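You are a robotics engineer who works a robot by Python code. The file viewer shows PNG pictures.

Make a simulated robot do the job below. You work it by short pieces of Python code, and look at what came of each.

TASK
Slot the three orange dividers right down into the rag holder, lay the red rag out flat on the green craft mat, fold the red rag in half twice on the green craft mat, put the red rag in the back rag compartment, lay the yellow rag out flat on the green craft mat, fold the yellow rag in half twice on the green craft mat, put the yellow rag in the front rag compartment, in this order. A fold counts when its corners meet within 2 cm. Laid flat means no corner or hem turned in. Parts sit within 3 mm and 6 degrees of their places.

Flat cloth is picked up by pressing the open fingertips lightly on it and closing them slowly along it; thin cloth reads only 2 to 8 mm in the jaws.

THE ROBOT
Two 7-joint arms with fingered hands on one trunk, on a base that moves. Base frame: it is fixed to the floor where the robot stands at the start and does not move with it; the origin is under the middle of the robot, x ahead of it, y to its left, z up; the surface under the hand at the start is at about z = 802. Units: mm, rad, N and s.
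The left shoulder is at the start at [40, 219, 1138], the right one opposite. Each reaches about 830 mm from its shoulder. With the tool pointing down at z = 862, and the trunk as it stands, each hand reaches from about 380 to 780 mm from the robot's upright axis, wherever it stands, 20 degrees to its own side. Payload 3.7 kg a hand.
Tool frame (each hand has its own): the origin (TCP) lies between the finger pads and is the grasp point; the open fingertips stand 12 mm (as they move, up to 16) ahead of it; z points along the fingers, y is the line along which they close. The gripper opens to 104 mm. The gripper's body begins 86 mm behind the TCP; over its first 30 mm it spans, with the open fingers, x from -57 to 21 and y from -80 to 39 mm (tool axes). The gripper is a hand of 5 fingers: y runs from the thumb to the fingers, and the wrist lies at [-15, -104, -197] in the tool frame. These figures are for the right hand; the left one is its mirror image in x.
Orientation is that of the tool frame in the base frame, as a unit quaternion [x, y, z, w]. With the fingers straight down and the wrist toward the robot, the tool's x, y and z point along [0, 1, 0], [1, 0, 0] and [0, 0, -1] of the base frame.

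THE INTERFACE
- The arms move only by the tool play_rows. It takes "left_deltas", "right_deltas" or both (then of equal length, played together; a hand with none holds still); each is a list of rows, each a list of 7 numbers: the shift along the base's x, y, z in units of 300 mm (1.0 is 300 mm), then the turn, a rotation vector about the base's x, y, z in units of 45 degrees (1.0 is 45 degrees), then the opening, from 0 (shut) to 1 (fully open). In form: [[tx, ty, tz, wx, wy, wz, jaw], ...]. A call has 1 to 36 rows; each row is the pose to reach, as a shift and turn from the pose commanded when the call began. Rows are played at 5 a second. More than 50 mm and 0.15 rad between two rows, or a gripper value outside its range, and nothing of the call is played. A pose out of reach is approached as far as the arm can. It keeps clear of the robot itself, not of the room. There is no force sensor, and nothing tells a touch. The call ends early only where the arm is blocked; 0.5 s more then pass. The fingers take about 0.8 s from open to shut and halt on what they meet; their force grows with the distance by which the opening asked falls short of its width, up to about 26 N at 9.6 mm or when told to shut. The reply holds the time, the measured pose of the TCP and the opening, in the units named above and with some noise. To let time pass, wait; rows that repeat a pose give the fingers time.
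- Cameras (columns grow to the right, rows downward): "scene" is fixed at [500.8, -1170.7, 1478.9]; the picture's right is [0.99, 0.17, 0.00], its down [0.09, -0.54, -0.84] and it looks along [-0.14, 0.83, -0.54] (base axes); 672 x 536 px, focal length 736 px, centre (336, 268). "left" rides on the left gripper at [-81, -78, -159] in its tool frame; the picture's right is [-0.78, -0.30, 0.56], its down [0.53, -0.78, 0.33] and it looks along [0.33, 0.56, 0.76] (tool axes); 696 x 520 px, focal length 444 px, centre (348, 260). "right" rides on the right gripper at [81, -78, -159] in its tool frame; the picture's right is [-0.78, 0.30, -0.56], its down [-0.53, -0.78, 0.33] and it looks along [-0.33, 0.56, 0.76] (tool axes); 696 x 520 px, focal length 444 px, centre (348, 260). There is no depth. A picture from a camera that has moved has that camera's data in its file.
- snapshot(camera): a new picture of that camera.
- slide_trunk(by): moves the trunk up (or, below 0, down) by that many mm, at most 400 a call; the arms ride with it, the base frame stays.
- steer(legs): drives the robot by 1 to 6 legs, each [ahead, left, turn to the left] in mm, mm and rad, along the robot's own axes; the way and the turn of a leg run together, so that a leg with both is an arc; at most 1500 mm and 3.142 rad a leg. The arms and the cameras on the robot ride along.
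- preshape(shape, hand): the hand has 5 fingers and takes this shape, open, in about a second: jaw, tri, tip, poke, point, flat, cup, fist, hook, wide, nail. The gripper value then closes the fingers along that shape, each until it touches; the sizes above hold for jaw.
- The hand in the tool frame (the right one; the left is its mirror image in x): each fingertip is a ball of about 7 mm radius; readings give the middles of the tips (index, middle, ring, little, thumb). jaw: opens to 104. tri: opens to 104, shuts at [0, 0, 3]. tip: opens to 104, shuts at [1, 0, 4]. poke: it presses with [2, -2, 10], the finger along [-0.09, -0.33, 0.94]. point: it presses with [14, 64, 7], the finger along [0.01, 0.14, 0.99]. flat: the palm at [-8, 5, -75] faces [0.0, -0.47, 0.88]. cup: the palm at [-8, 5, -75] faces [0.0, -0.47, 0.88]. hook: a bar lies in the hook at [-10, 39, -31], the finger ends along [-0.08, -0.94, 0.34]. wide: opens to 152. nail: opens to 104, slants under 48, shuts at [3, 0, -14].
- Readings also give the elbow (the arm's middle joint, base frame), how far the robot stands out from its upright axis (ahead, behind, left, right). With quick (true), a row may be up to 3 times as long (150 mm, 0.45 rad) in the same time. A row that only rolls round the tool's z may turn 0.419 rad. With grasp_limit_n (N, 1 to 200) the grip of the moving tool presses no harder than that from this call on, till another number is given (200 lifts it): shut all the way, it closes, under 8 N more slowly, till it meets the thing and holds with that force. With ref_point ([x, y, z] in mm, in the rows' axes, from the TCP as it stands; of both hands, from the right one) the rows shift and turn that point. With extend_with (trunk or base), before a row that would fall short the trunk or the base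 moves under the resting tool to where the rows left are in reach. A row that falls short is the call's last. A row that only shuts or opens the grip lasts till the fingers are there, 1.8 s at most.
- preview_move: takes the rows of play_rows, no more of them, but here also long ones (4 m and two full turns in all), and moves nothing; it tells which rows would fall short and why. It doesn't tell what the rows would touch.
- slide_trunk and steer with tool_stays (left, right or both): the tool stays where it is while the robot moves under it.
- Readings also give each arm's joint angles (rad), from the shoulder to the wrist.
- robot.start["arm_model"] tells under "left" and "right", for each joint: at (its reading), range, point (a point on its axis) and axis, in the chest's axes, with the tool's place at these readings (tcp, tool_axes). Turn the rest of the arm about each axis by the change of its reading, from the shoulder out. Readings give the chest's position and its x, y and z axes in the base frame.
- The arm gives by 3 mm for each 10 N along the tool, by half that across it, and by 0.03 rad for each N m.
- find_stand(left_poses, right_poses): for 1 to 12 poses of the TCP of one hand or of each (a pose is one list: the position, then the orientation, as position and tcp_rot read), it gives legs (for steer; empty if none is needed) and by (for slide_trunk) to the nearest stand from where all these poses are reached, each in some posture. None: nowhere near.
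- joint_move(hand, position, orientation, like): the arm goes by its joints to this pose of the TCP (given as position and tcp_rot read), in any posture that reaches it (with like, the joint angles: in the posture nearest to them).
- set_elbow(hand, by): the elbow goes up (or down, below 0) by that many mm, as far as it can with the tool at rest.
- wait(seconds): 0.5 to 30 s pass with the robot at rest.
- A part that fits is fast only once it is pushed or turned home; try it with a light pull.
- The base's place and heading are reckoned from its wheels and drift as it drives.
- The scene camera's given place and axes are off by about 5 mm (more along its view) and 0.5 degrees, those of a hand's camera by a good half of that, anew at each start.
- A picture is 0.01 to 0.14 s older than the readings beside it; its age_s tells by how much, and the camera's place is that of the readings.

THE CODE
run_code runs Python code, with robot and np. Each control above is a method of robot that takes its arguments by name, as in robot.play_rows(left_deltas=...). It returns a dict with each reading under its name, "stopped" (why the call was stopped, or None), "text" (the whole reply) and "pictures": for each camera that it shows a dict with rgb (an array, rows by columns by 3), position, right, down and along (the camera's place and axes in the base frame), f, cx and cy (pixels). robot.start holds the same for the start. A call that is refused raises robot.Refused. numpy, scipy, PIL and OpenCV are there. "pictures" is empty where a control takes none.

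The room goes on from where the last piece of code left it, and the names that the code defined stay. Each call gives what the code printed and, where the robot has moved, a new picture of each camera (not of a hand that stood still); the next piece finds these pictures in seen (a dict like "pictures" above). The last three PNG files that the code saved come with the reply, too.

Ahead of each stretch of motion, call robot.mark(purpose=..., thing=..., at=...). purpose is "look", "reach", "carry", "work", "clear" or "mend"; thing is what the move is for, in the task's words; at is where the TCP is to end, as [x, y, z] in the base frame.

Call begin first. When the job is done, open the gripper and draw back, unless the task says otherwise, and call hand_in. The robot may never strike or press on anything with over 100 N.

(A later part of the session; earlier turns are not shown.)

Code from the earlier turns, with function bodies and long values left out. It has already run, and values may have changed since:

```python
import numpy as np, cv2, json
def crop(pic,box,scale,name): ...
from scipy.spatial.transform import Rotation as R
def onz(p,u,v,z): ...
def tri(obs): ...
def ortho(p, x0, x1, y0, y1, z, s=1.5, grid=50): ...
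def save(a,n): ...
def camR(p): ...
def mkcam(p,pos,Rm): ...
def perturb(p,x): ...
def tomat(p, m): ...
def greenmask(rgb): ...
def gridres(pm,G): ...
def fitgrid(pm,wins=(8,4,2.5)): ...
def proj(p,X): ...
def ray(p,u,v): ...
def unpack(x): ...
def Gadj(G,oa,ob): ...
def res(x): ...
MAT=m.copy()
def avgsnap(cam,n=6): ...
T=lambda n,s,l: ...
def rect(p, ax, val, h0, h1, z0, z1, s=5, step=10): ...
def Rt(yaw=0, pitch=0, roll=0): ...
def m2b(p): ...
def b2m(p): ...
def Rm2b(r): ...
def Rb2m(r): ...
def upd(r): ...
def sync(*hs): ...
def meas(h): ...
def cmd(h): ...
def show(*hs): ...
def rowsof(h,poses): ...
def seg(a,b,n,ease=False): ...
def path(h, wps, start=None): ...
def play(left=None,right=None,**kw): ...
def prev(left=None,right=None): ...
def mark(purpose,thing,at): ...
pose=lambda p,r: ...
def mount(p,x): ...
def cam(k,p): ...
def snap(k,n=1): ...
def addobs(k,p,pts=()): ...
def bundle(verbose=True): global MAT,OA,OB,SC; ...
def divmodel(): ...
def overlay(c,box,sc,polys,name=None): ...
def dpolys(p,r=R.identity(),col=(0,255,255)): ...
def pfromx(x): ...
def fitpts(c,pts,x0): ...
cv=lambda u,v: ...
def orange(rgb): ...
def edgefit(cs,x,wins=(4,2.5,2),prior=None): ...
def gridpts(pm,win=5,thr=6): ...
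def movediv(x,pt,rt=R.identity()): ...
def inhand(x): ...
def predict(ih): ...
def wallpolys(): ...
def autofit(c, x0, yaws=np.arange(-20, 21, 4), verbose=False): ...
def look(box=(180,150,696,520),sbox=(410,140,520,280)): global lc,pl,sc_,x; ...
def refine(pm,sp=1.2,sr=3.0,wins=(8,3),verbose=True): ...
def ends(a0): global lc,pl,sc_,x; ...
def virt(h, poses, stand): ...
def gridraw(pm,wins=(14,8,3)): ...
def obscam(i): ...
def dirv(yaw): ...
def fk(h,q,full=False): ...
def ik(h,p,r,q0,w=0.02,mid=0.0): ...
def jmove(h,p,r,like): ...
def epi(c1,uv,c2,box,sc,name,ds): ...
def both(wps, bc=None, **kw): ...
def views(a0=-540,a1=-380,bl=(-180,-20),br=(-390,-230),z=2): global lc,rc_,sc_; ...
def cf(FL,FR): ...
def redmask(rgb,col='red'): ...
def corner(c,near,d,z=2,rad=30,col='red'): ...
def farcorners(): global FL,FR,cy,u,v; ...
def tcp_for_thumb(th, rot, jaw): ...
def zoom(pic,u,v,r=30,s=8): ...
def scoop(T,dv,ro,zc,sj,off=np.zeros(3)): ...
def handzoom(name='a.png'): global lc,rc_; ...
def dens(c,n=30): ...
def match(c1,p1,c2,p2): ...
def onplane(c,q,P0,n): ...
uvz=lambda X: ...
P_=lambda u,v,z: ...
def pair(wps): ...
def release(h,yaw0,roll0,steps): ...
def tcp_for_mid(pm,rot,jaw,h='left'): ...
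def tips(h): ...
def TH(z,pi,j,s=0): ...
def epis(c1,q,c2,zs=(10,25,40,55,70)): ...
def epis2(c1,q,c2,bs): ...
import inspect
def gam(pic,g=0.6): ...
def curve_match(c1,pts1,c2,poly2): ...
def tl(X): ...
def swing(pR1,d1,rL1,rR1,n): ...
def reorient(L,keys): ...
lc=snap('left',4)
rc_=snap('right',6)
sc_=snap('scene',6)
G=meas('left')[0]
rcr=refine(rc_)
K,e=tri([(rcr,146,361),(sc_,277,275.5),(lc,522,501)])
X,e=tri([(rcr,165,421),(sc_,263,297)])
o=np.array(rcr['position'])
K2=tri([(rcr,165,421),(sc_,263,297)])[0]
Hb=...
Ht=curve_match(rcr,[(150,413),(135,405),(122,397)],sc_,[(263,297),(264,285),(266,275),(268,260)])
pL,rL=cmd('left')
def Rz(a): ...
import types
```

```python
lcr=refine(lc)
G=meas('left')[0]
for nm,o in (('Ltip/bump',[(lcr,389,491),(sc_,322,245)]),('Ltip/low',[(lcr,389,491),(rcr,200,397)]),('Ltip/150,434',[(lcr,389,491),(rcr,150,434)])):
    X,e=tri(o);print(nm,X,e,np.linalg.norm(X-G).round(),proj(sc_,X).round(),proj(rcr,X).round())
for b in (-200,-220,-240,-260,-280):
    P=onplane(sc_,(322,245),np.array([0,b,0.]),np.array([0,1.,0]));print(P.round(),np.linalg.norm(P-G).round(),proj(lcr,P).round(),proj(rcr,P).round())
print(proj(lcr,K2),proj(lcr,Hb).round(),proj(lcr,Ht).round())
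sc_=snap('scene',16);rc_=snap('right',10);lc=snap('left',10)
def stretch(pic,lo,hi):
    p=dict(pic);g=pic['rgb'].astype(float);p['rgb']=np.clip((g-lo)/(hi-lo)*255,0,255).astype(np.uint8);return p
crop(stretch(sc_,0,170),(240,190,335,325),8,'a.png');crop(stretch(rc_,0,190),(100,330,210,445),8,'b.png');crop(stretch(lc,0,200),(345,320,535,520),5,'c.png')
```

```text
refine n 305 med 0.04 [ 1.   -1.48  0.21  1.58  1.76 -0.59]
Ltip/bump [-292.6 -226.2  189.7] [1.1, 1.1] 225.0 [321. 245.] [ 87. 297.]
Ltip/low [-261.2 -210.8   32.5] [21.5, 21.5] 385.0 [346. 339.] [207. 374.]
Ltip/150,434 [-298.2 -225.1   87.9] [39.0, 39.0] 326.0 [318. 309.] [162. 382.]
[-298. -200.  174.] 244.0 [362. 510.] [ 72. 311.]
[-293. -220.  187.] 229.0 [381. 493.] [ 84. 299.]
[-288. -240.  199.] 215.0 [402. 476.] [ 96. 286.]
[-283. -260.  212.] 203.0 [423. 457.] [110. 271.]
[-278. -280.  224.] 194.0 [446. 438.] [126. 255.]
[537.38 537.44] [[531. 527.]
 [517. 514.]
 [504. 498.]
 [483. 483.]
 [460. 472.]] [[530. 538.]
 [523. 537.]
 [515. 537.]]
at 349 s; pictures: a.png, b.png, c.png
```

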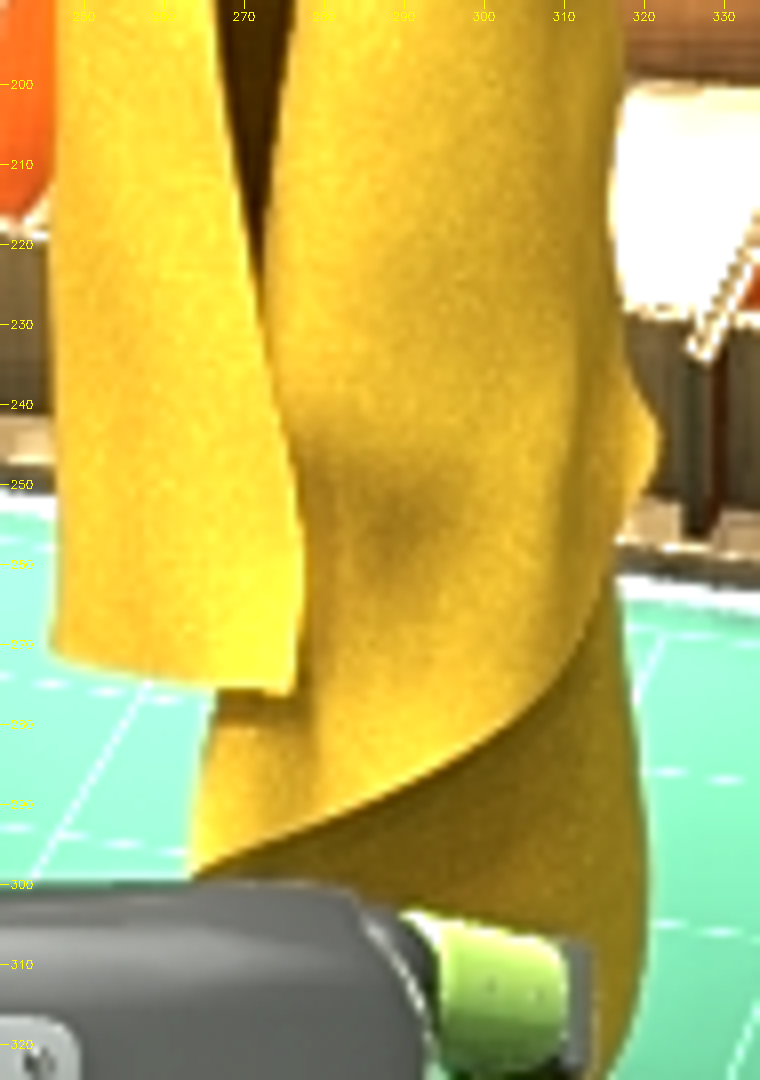

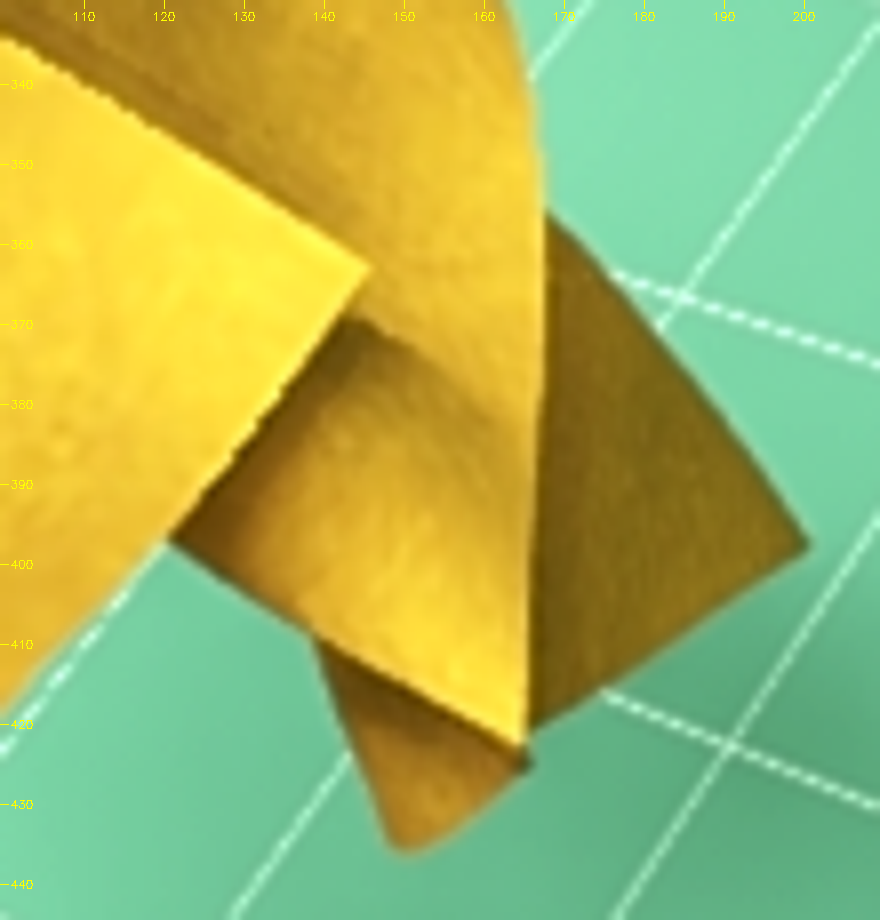

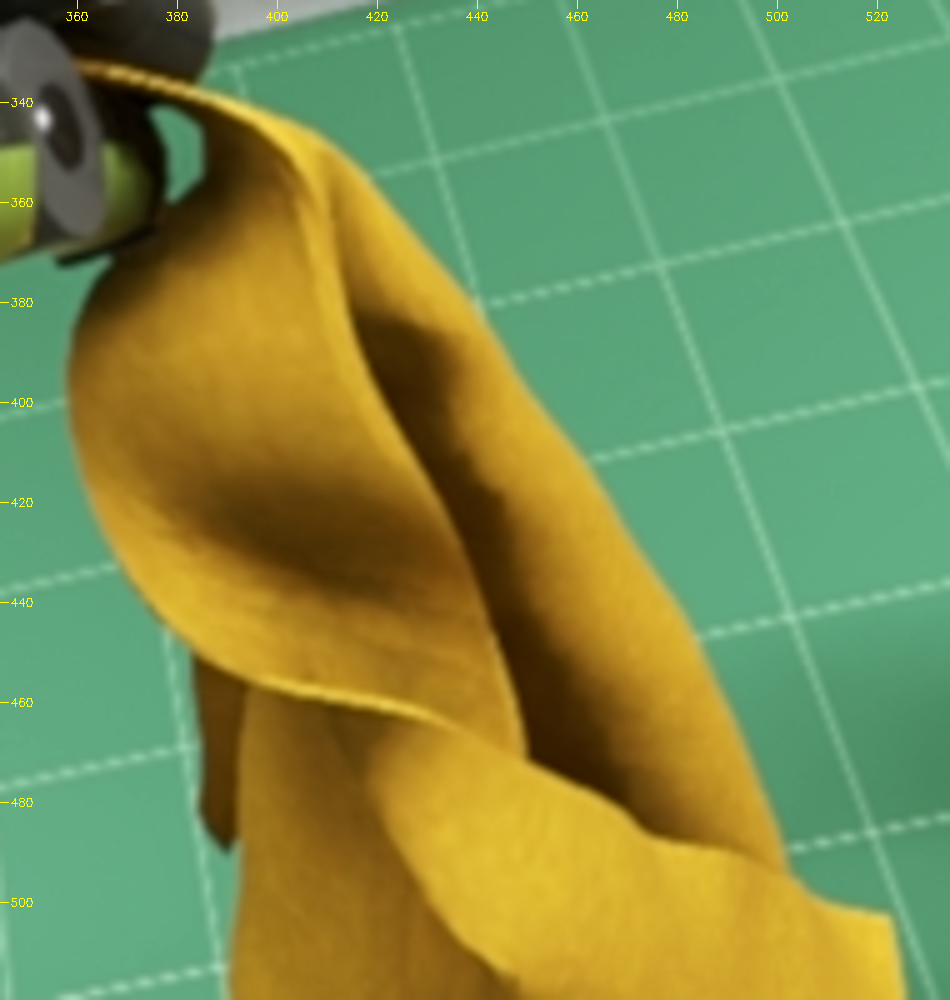

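```python
pL,rL=cmd('left')
rot70=R.from_euler('z',-68,degrees=True)
L=seg((pL,rL,0),(np.array([-300,-255,412.]),rot70*rL,0),12,True)
Kn=rot70.apply(K-G)+L[-1][0];print(Kn)
rr6=Rt(28,-15,72)
pre=Kn+[0,0,12]-80*rr6.apply([0,0,1]);print(pre)
pR,rR=cmd('right')
Rr=[(pR,rR,0.35)]*3+seg((pR,rR,0.35),(pre,rr6,0.28),10,True)
t=prev(left=L,right=Rr);print(t[:300])
Rr2=Rr+path('right',[(Kn+[0,0,12]+12*rr6.apply([0,0,1]),rr6,0.25,20)],Rr[-1]);print(prev(left=L,right=Rr2)[:300])
```

```text
[-369.27 -272.74  198.71]
[-327.9  -336.92  234.59]
every row is in reach
left fingertips at the last pose, as now bent (base frame): [[340.0, -415.0, 1216.0], [355.0, -407.0, 1208.0], [371.0, -398.0, 1204.0], [388.0, -391.0, 1208.0], [345.0, -405.0, 1210.0]]
right fingertips at the last pose, as now bent (base frame): [[335.0, -474.0, 1036.0], [333.
every row is in reach
left fingertips at the last pose, as now bent (base frame): [[340.0, -415.0, 1216.0], [355.0, -407.0, 1208.0], [371.0, -398.0, 1204.0], [388.0, -391.0, 1208.0], [345.0, -405.0, 1210.0]]
right fingertips at the last pose, as now bent (base frame): [[293.0, -397.0, 1009.0], [291.
at 349 s; pictures: scene
```

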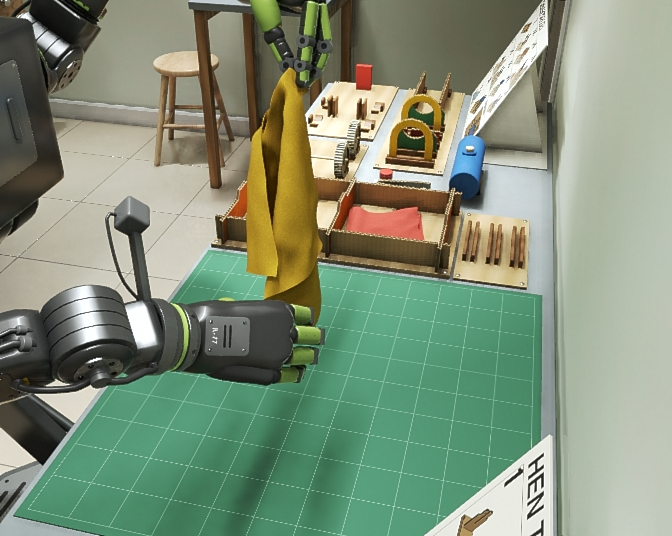

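```python
mark('reach','yellow rag',Kn);play(left=L,right=Rr);show()
```

```text
left at [-302.39 -254.19  411.79] err [-2.39  0.81 -0.21] rot err deg [ 0.16 -0.04  0.16] gap 0.0 q [1.929, 0.487, -1.454, 1.169, 2.389, -1.187, -0.201] t 352.2
right at [-330.53 -337.4   234.09] err [-2.64 -0.48 -0.49] rot err deg [ 0.19 -0.03  0.68] gap 30.0 q [1.246, 0.836, -1.187, 1.531, 2.321, -0.979, 0.496] t 352.2
at 352 s; pictures: scene, right, left
```

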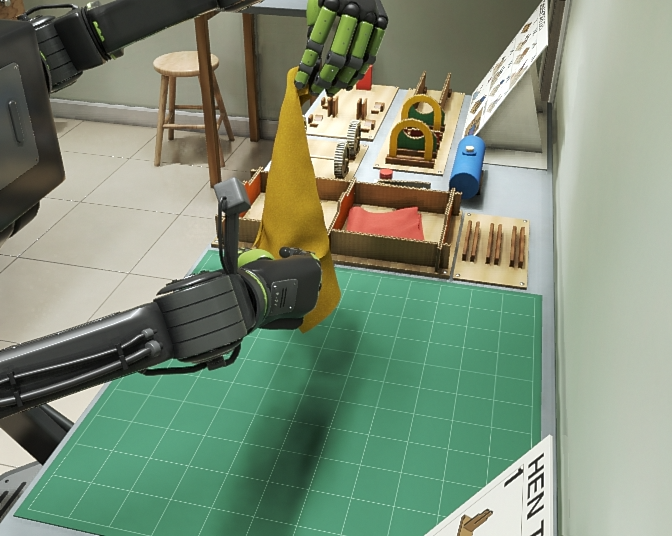

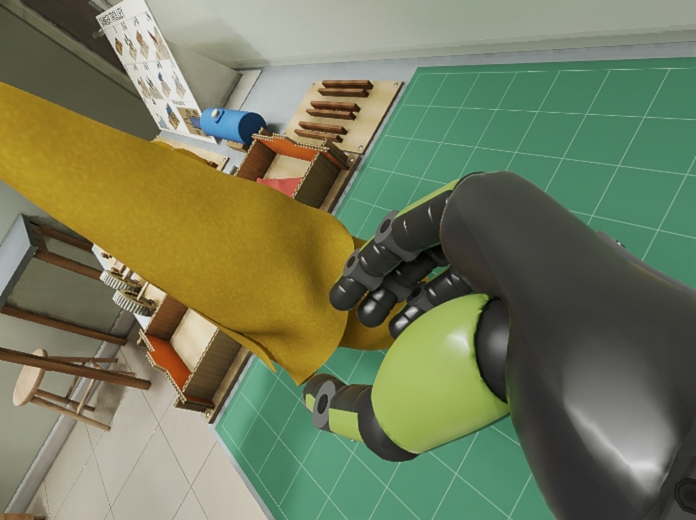

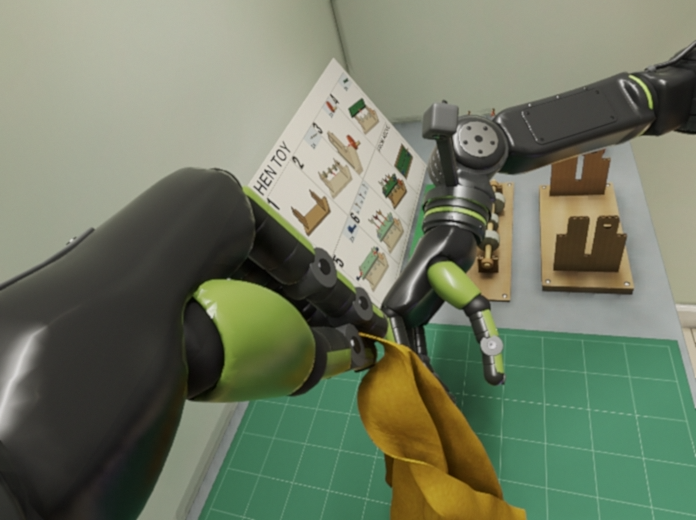

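```python
rc_=snap('right',6);sc_=snap('scene',6);lc=snap('left',4)
crop(gam(rc_,0.8),(0,180,400,520),2.6,'a.png');crop(gam(sc_),(190,60,380,380),3.2,'c.png');crop(gam(lc,0.8),(300,280,640,520),2.6,'b.png')
print(proj(rc_,Kn),proj(sc_,Kn),proj(lc,Kn))
```

```text
[284.35 376.07] [251.69 250.27] [520.81 499.5 ]
at 352 s; pictures: a.png, c.png, b.png
```

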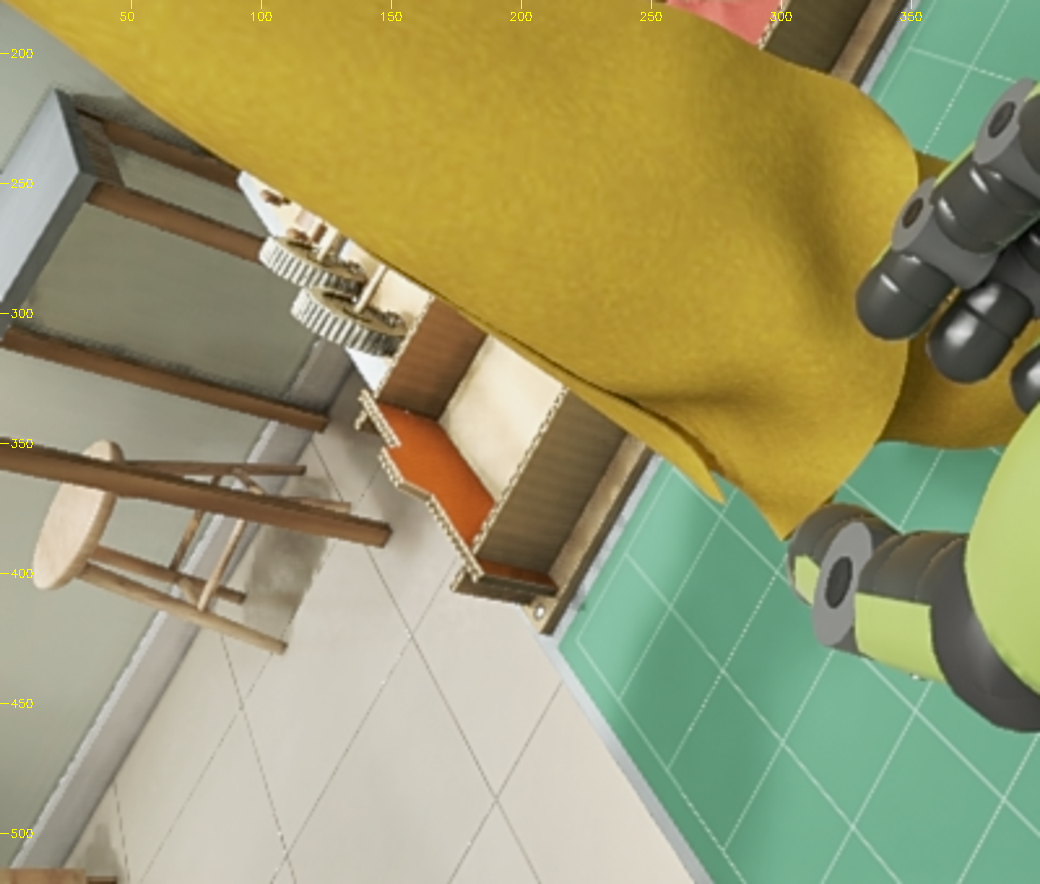

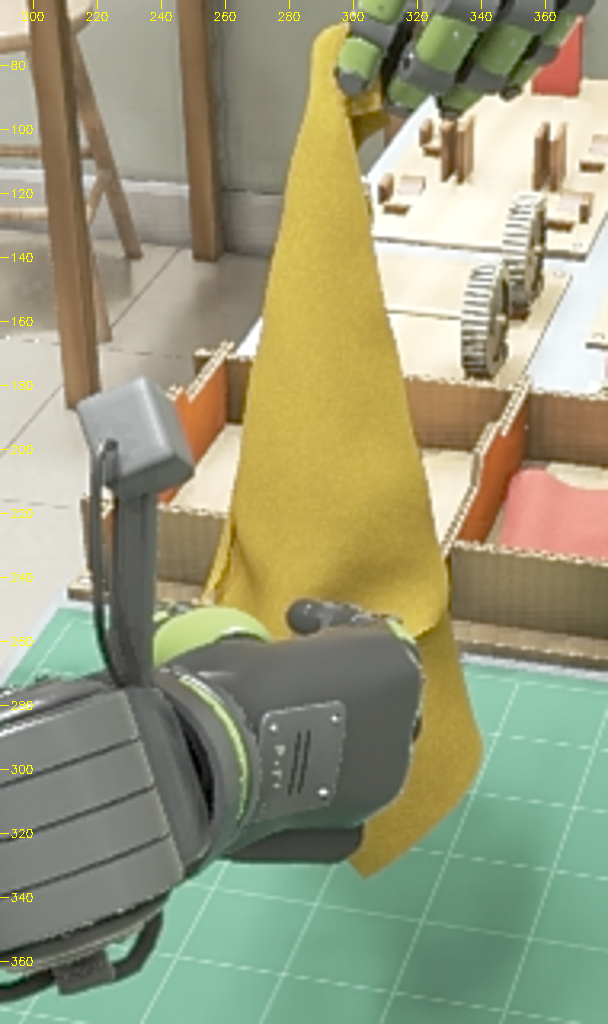

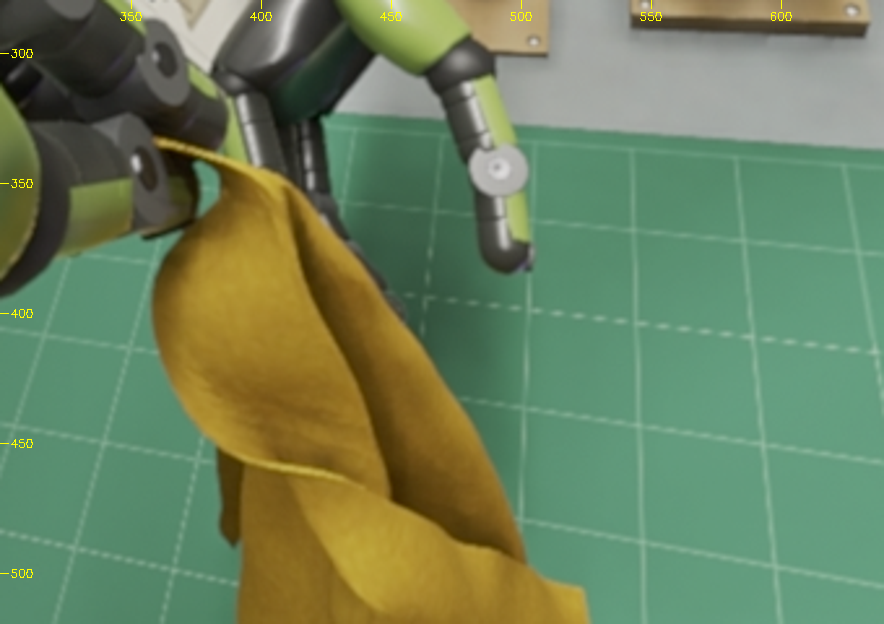

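```python
rc_=snap('right',8);lc=snap('left',6);sc_=snap('scene',6)
rcr=refine(rc_);lcr=refine(lc)
crop(stretch(rc_,0,220),(200,300,330,410),8,'a.png');crop(stretch(lc,0,220),(430,420,560,520),7,'b.png');crop(stretch(sc_,0,200),(240,200,300,260),12,'c.png')
P0,r0=meas('right')
K,e=tri([(rcr,278,373),(lcr,525,506)]);print(K,e,tl(K),proj(sc_,K))
print(tl(tips('right')),proj(rcr,tips('right')).round(),proj(lcr,tips('right')).round())
```

```text
refine n 277 med 0.09 [-0.37 -0.75 -0.84 -0.45 -0.04 -0.05]
refine n 271 med 0.07 [-0.52  1.17  0.25  2.38 -0.51  1.  ]
[-371.7 -267.1  197.5] [0.6, 0.6] [-9.3  7.2 88.5] [251.36 248.53]
[[  5.7  21.8   4. ]
 [-11.5  21.9   3.7]
 [-27.3  21.7   0.4]
 [-43.1  25.3 -11.9]
 [  0.1 -23.2   3.4]] [[342. 303.]
 [372. 321.]
 [401. 336.]
 [445. 339.]
 [321. 402.]] [[446. 401.]
 [450. 402.]
 [452. 400.]
 [445. 391.]
 [499. 375.]]
at 352 s; pictures: a.png, b.png, c.png
```

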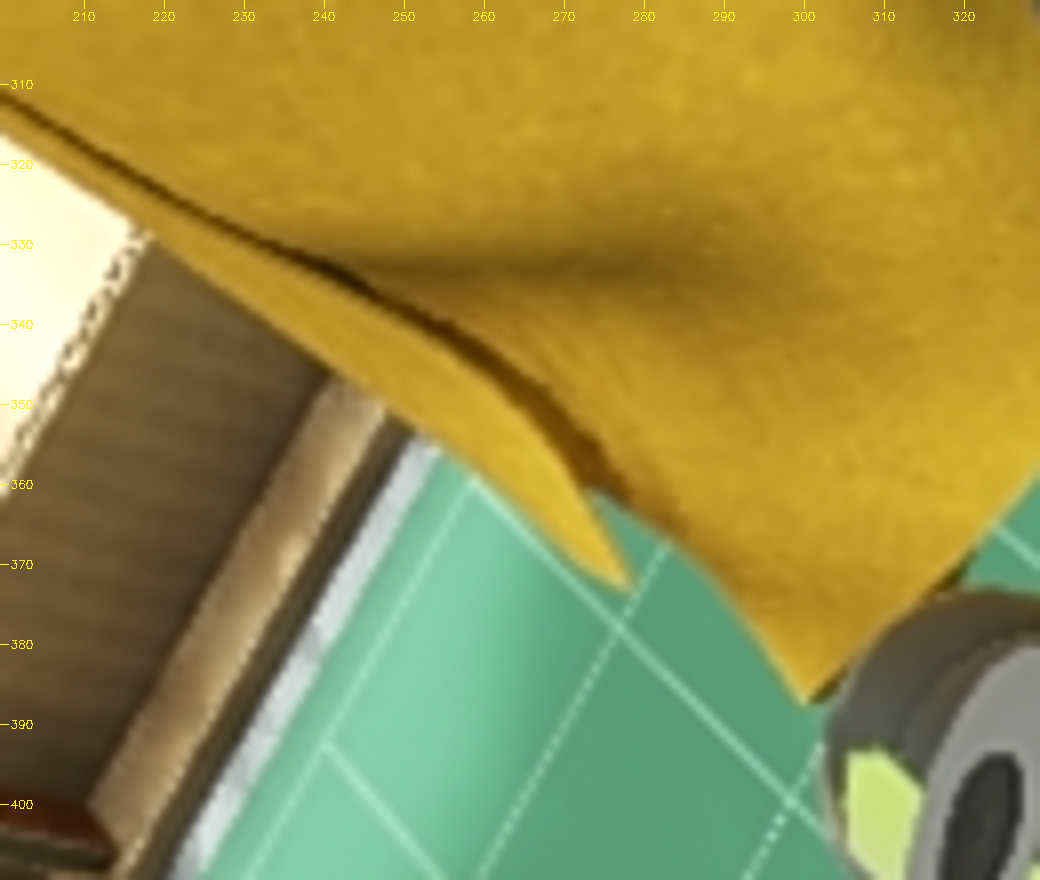

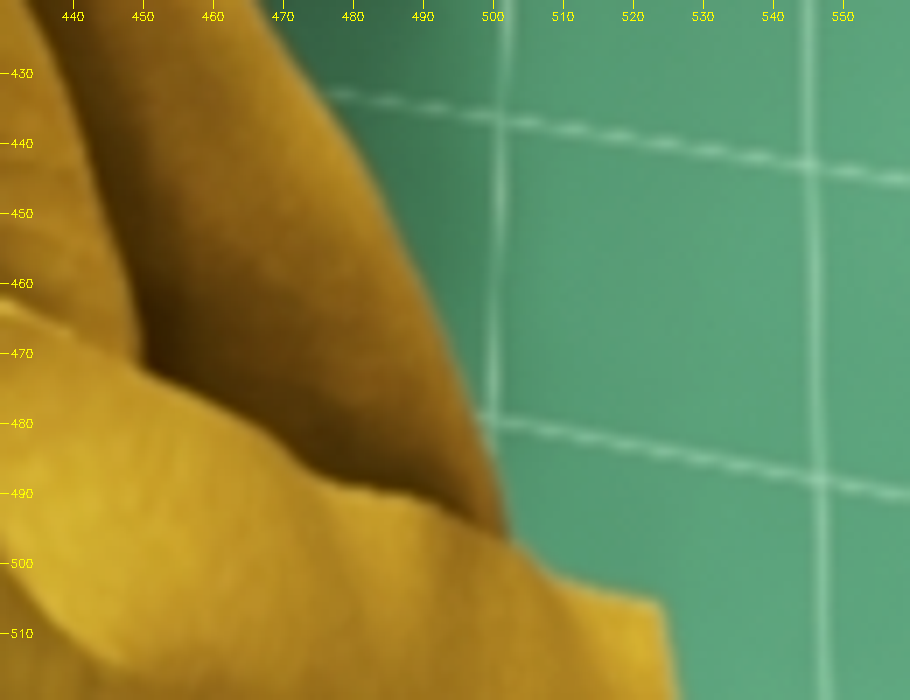

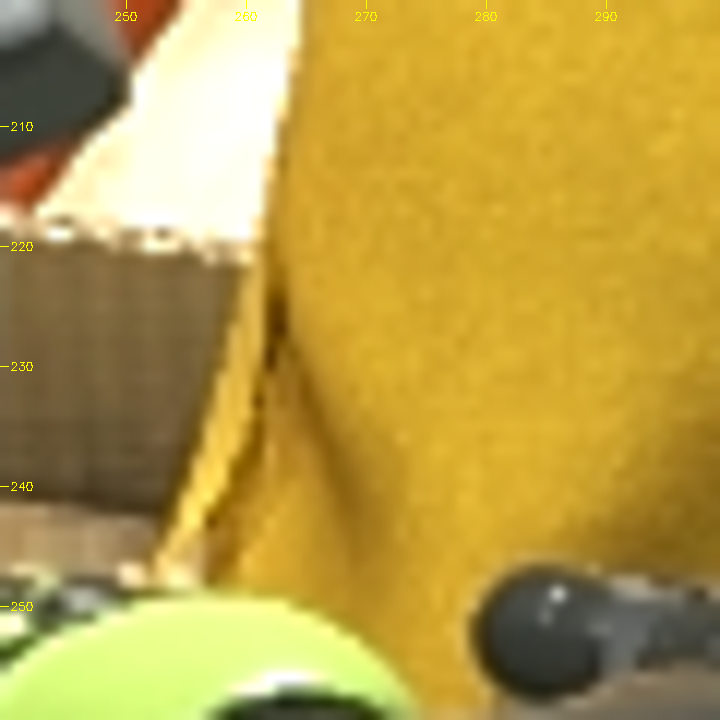

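```python
Ht=curve_match(rcr,[(272,360),(265,348.5),(252,339),(238,332),(215,320)],lcr,[(525,506),(510,502),(500,496),(490,490),(476,488),(468,482),(450,471)]);print(tl(Ht))
print('bottom',[tl(tri([(rcr,*q),(lcr,528,519)])[0]) for q in ((272,369),(268,366),(262,361))],[tri([(rcr,*q),(lcr,528,519)])[1] for q in ((272,369),(268,366),(262,361))])
K2n=rot70.apply(K2-G)+meas('left')[0]
for nm,X in (('K2',K2n),*[('hem',rot70.apply(x-G)+meas('left')[0]) for x in Hb]): print(nm,X.round(),tl(X),proj(rcr,X).round())
Pw=curve_match(rcr,[(240,333),(265,334)],sc_,[(262,225),(266,235),(269,245)]);print(tl(Pw))
```

```text
(272, 360) [-365.3 -265.4  205.1] [514.7 503.2] 0.2
(265, 348.5) [-360.5 -264.   212.7] [507.2 500.3] 0.0
(252, 339) [-358.4 -261.8  222.5] [503.8 498.3] 0.0
(238, 332) [-357.9 -259.3  231.5] [502.8 497.7] 0.0
(215, 320) [-356.9 -255.3  245.7] [500.7 496.4] 0.0
[[-1.2 11.4 84.3]
 [ 6.7 14.2 80.6]
 [16.7 14.5 78.4]
 [25.9 13.7 77.4]
 [40.6 12.8 75.9]]
bottom [array([-7.4,  9.7, 95.9]), array([-4.1,  9.7, 95.6]), array([ 0.8,  9.7, 94.9])] [[1.0, 1.0], [1.3, 1.3], [2.0, 2.0]]
K2 [-384. -259.  169.] [-33.3   8.  109.9] [295. 394.]
hem [-379. -264.  172.] [-31.9   8.9 102.5] [299. 391.]
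hem [-370. -270.  174.] [-31.6  13.6  92. ] [309. 381.]
hem [-360. -278.  179.] [-29.6  16.2  79. ] [318. 373.]
hem [-345. -285.  183.] [-27.9  25.4  64.4] [333. 354.]
hem [-327. -288.  188.] [-22.9  38.   51.3] [345. 326.]
(240, 333) [-358.6 -258.6  228.8] [262. 225.] 1.2
(265, 334) [-352.5 -264.4  218.2] [266. 235.] 0.0
[[23.7 14.2 79.1]
 [12.1 19.4 74.4]]
at 352 s; pictures: none, as the robot has not moved
```

```python
pc,rc=cmd('right');pc0=pc.copy()
def TP(x,y,z): return pc0+r0.apply([x,y,z])
Rr=path('right',[(TP(3,-6,35),rc,0.2,18),(TP(3,-2,58),rc,0.17,12),(TP(3,6,64),rc,0.24,6),(TP(3,10,70),rc,0.28,6),(TP(3,10,86),rc,0.28,6)])
print(len(Rr),prev(right=Rr)[:30])
mark('reach','yellow rag',Rr[-1][0]);play(right=Rr);show('right')
rc_=snap('right',4);lc=snap('left',4);sc_=snap('scene',4)
crop(gam(rc_,0.8),(220,260,400,430),5.5,'a.png');crop(gam(lc,0.8),(430,380,600,520),5,'b.png')
```

```text
11 every row is in reach
right fi
right at [-366.09 -264.72  210.89] err [-1.6  -2.15  1.58] rot err deg [ 0.17 -0.07  0.46] gap 29.0 q [1.237, 0.782, -1.292, 1.719, 2.194, -0.74, 0.646] t 354.9
at 355 s; pictures: scene, right, a.png, b.png
```

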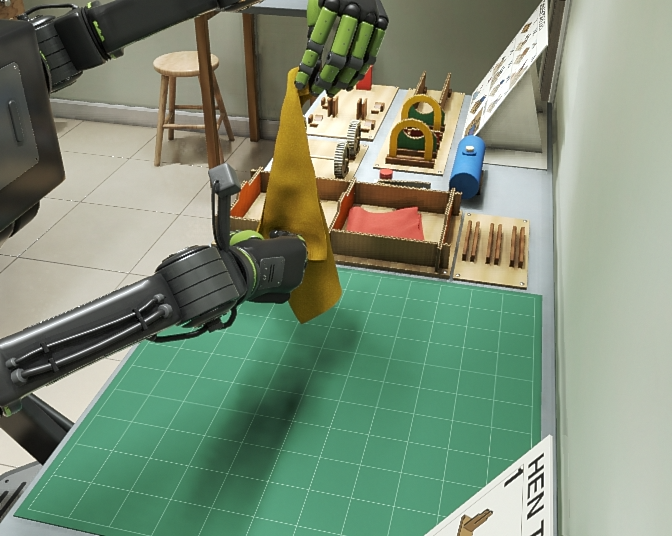

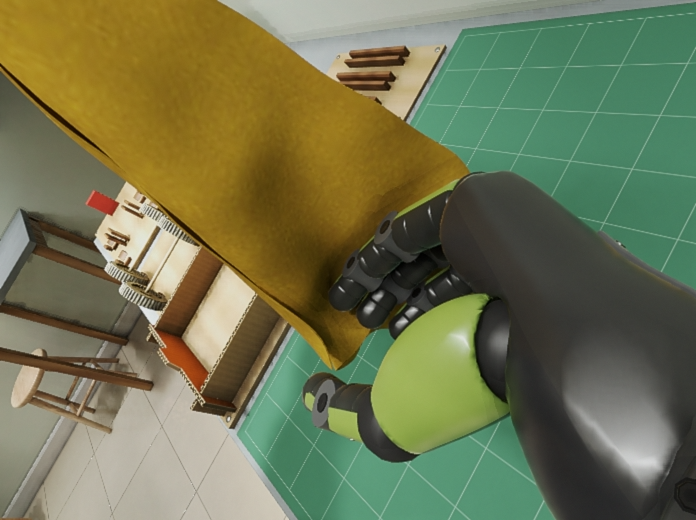

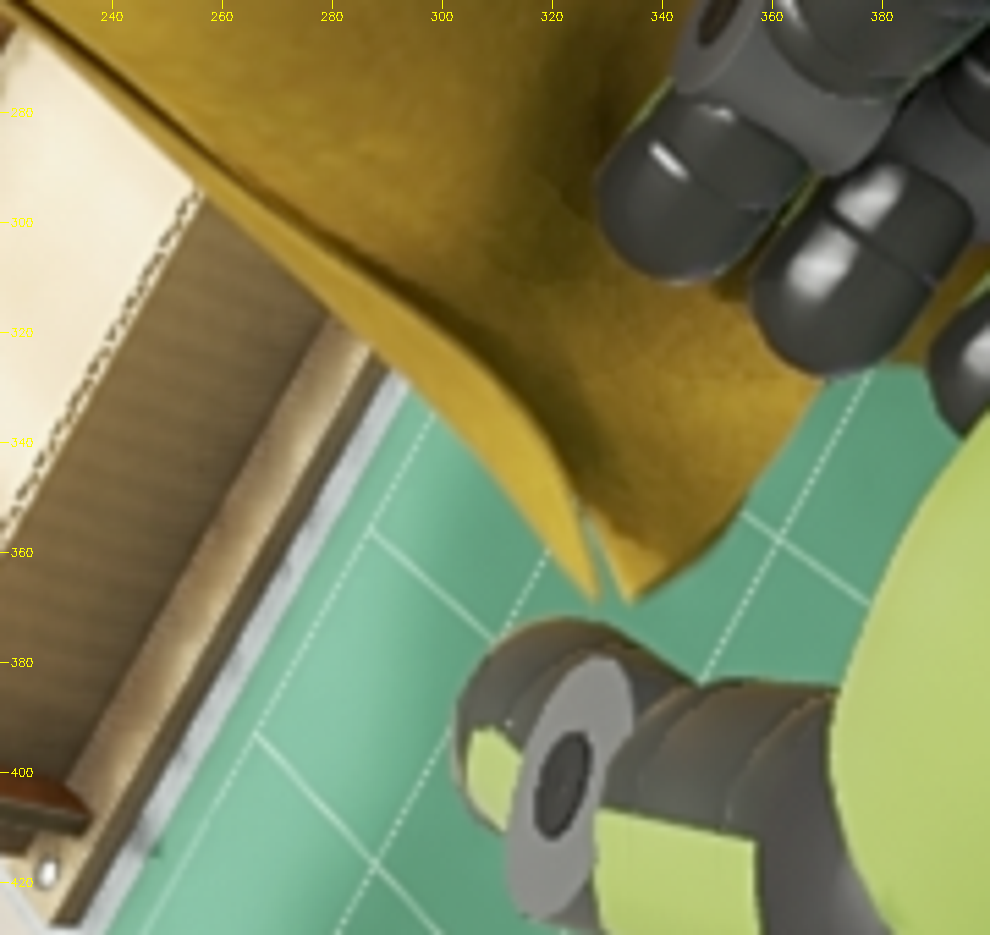

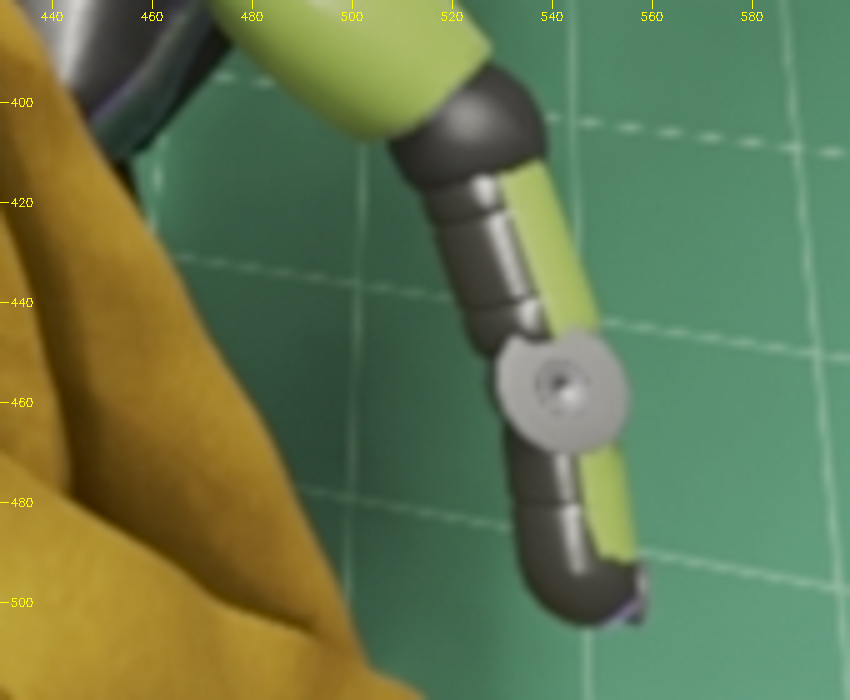

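```python
rc_=snap('right',6);lc=snap('left',6)
rcr=refine(rc_);lcr=refine(lc);P0,r0=meas('right')
crop(gam(rc_,0.8),(220,260,400,430),5.5,'a.png');crop(gam(lc,0.8),(430,440,580,520),6,'b.png')
Ht=curve_match(rcr,[(328,369),(323,351),(316,335),(305,322),(285,309),(262,294)],lcr,[(518,522),(505,514),(497,508),(485,503),(474,499),(460,489),(444,479)]);print(tl(Ht))
print(tl(tips('right')),proj(rcr,tips('right')).round(),proj(lcr,tips('right')).round())
```

```text
refine n 234 med 0.07 [ 0.68 -0.11 -0.9  -1.33  0.52 -1.83]
refine n 234 med 0.06 [-0.31  0.96  0.31  2.74 -0.16  1.05]
(328, 369) [-373.6 -255.3  203.8] [518. 522.] 11.8
(323, 351) [-370.5 -253.   209.4] [518. 522.] 5.6
(316, 335) [-368.  -250.9  215.6] [518. 522.] 0.6
(305, 322) [-365.1 -249.5  223.8] [514.  519.5] 0.0
(285, 309) [-363.7 -247.   234.9] [511.7 518.1] 0.0
(262, 294) [-362.4 -244.2  246.8] [509.5 516.8] 0.2
[[-3.4 -0.2 13.6]
 [ 2.9  2.  12.1]
 [ 9.5  3.5 10.6]
 [17.8  4.5  7.8]
 [29.1  4.   5.8]
 [41.2  3.4  3.8]]
[[  5.7  21.8   4. ]
 [-10.2  21.    4.2]
 [-26.8  21.9  -0.8]
 [-41.9  24.  -12.4]
 [  0.1 -23.2   3.4]] [[344. 301.]
 [370. 319.]
 [403. 332.]
 [444. 339.]
 [322. 400.]] [[489. 521.]
 [493. 518.]
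 [491. 509.]
 [483. 492.]
 [550. 493.]]
at 358 s; pictures: a.png, b.png
```

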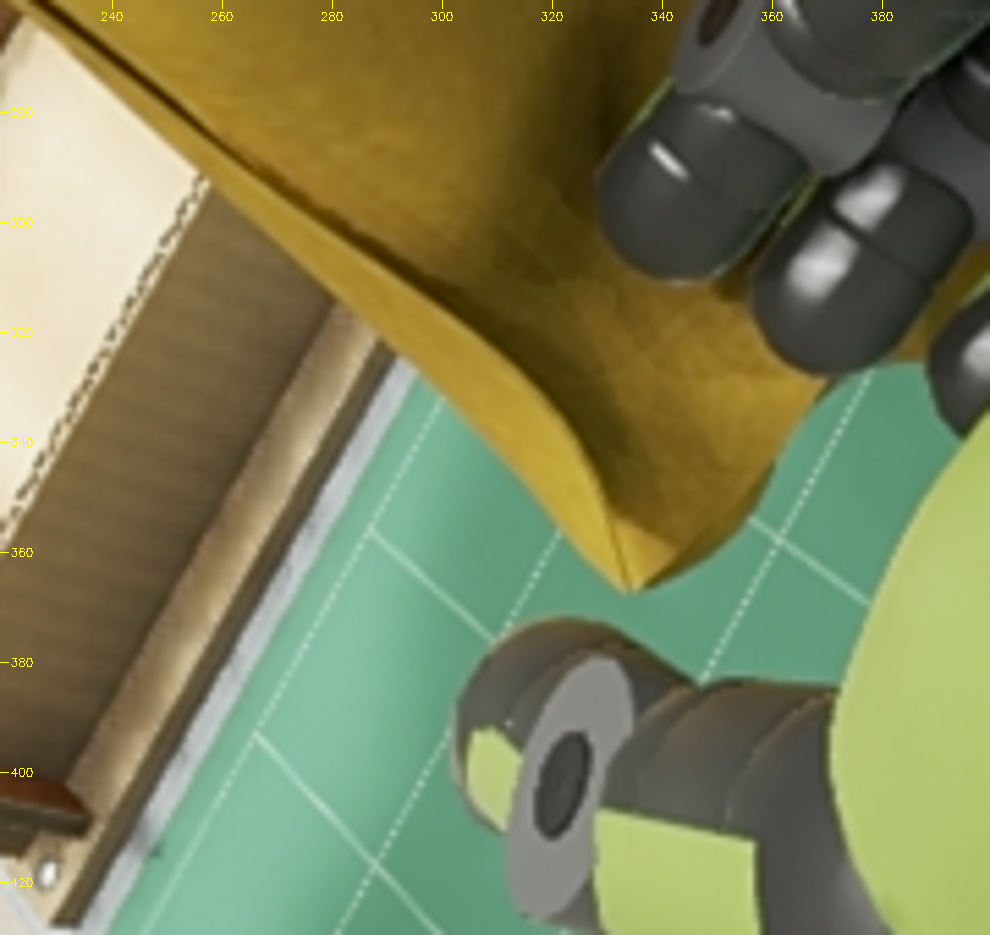

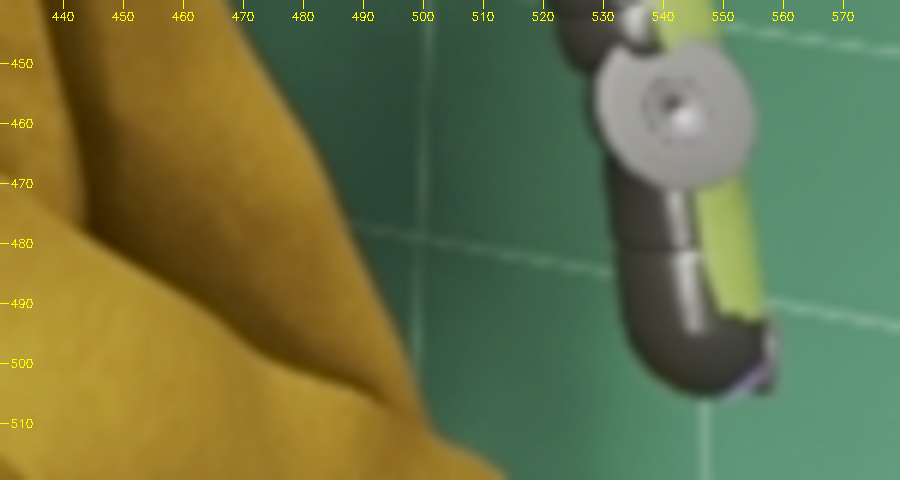

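```python
pc,rc=cmd('right');pc0=pc.copy()
Rr=[(TP(0,-4,0),rc,0.28),(TP(0,-8,0.5),rc,0.28),(TP(0,-9,1),rc,0.28)]
play(right=Rr);show('right')
rc_=snap('right',4);lc=snap('left',4)
crop(gam(rc_,0.8),(220,260,400,430),5.5,'a.png');crop(gam(lc,0.8),(430,440,580,520),6,'b.png')
```

```text
right at [-374.81 -266.17  212.69] err [-2.15 -0.24  1.37] rot err deg [ 0.17 -0.07  0.46] gap 29.0 q [1.236, 0.805, -1.293, 1.756, 2.185, -0.73, 0.665] t 362.1
at 362 s; pictures: scene, right, a.png, b.png
```

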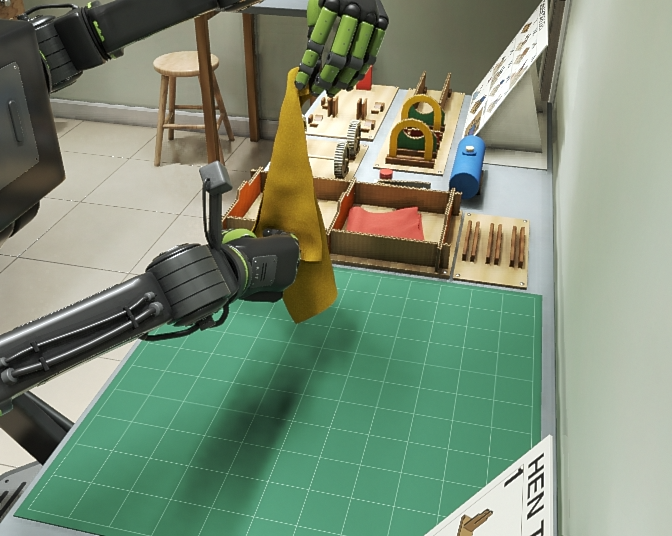

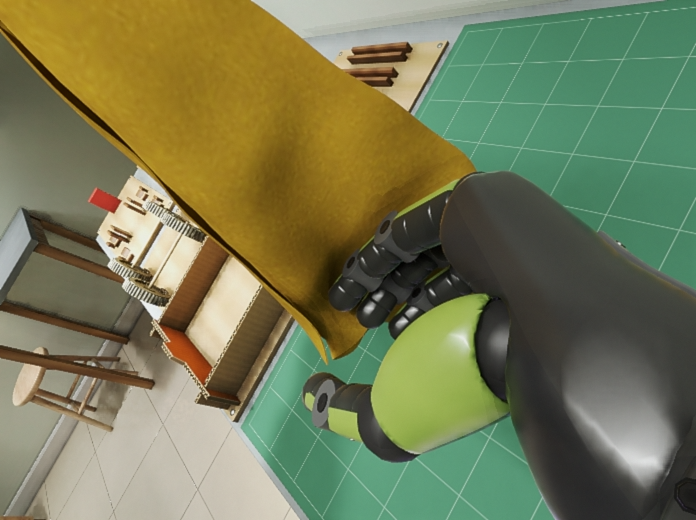

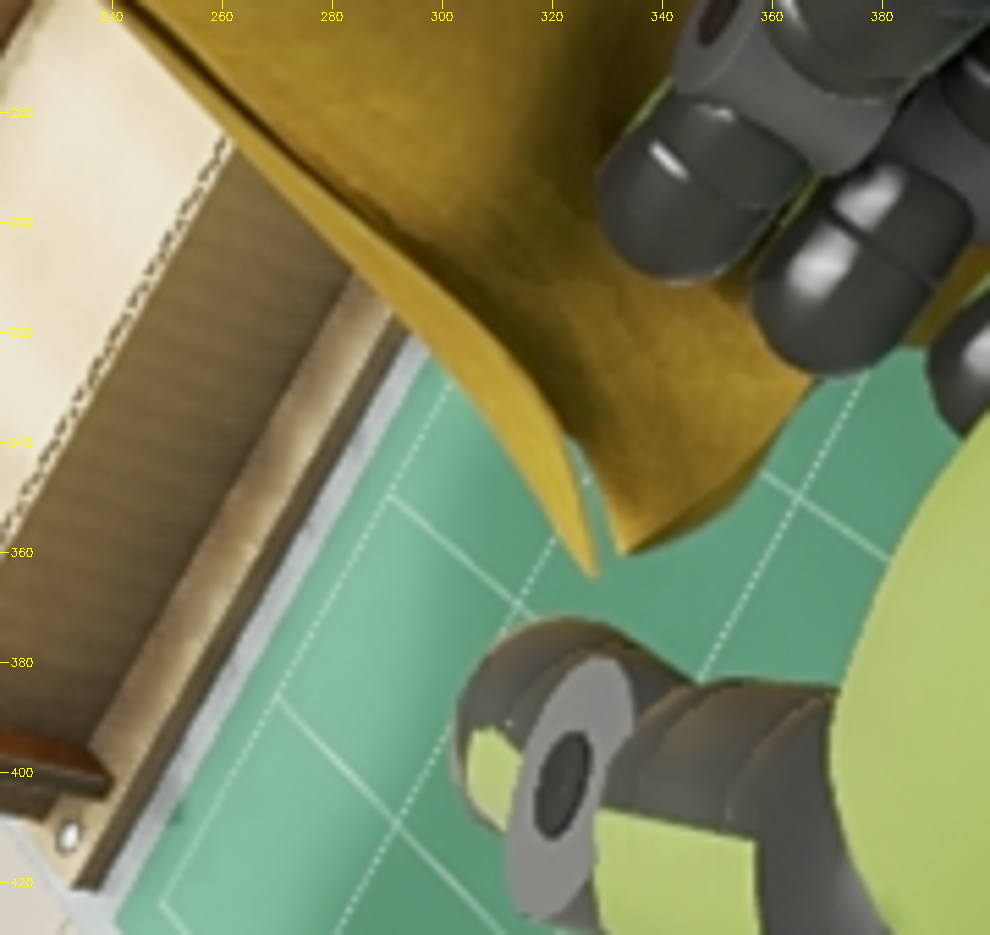

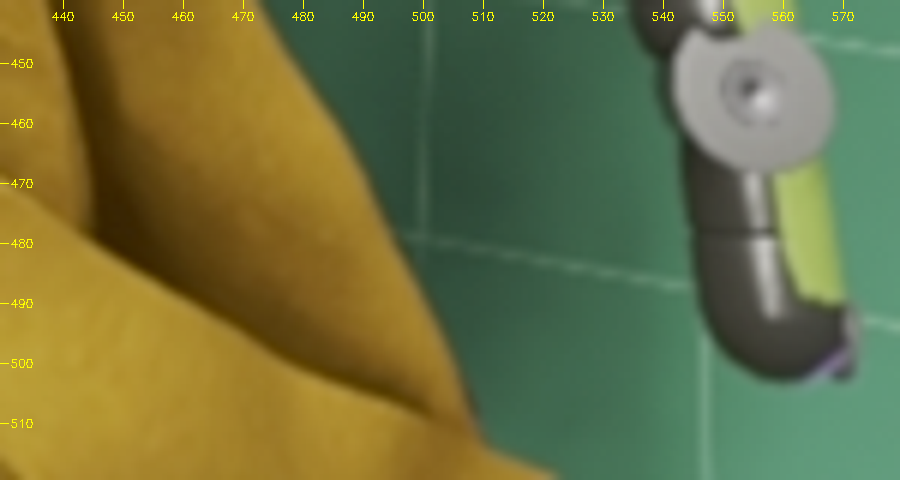

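```python
pc,rc=cmd('right');pc0=pc.copy()
piv=pc+rc.apply([0,22,4])
Rr=[]
for i in range(1,7):
    r_=rc*R.from_euler('x',-36*i/6,degrees=True)
    Rr.append((piv+rc.apply([0,2*i/6,0])-r_.apply([0,22,4]),r_,0.28))
print(prev(right=Rr)[:100])
play(right=Rr);show('right')
rc_=snap('right',4);lc=snap('left',4)
crop(gam(rc_,0.8),(220,240,420,430),5,'a.png');crop(gam(lc,0.8),(430,420,600,520),6,'b.png')
```

```text
every row is in reach
right fingertips at the last pose, as now bent (base frame): [[295.0, -400.0, 
right at [-377.38 -253.02  207.59] err [-0.93  0.17  1.35] rot err deg [ 0.04 -0.23  0.58] gap 29.1 q [1.087, 0.866, -1.276, 2.281, 0.442, -0.714, 2.241] t 366.9
at 367 s; pictures: scene, right, a.png, b.png
```

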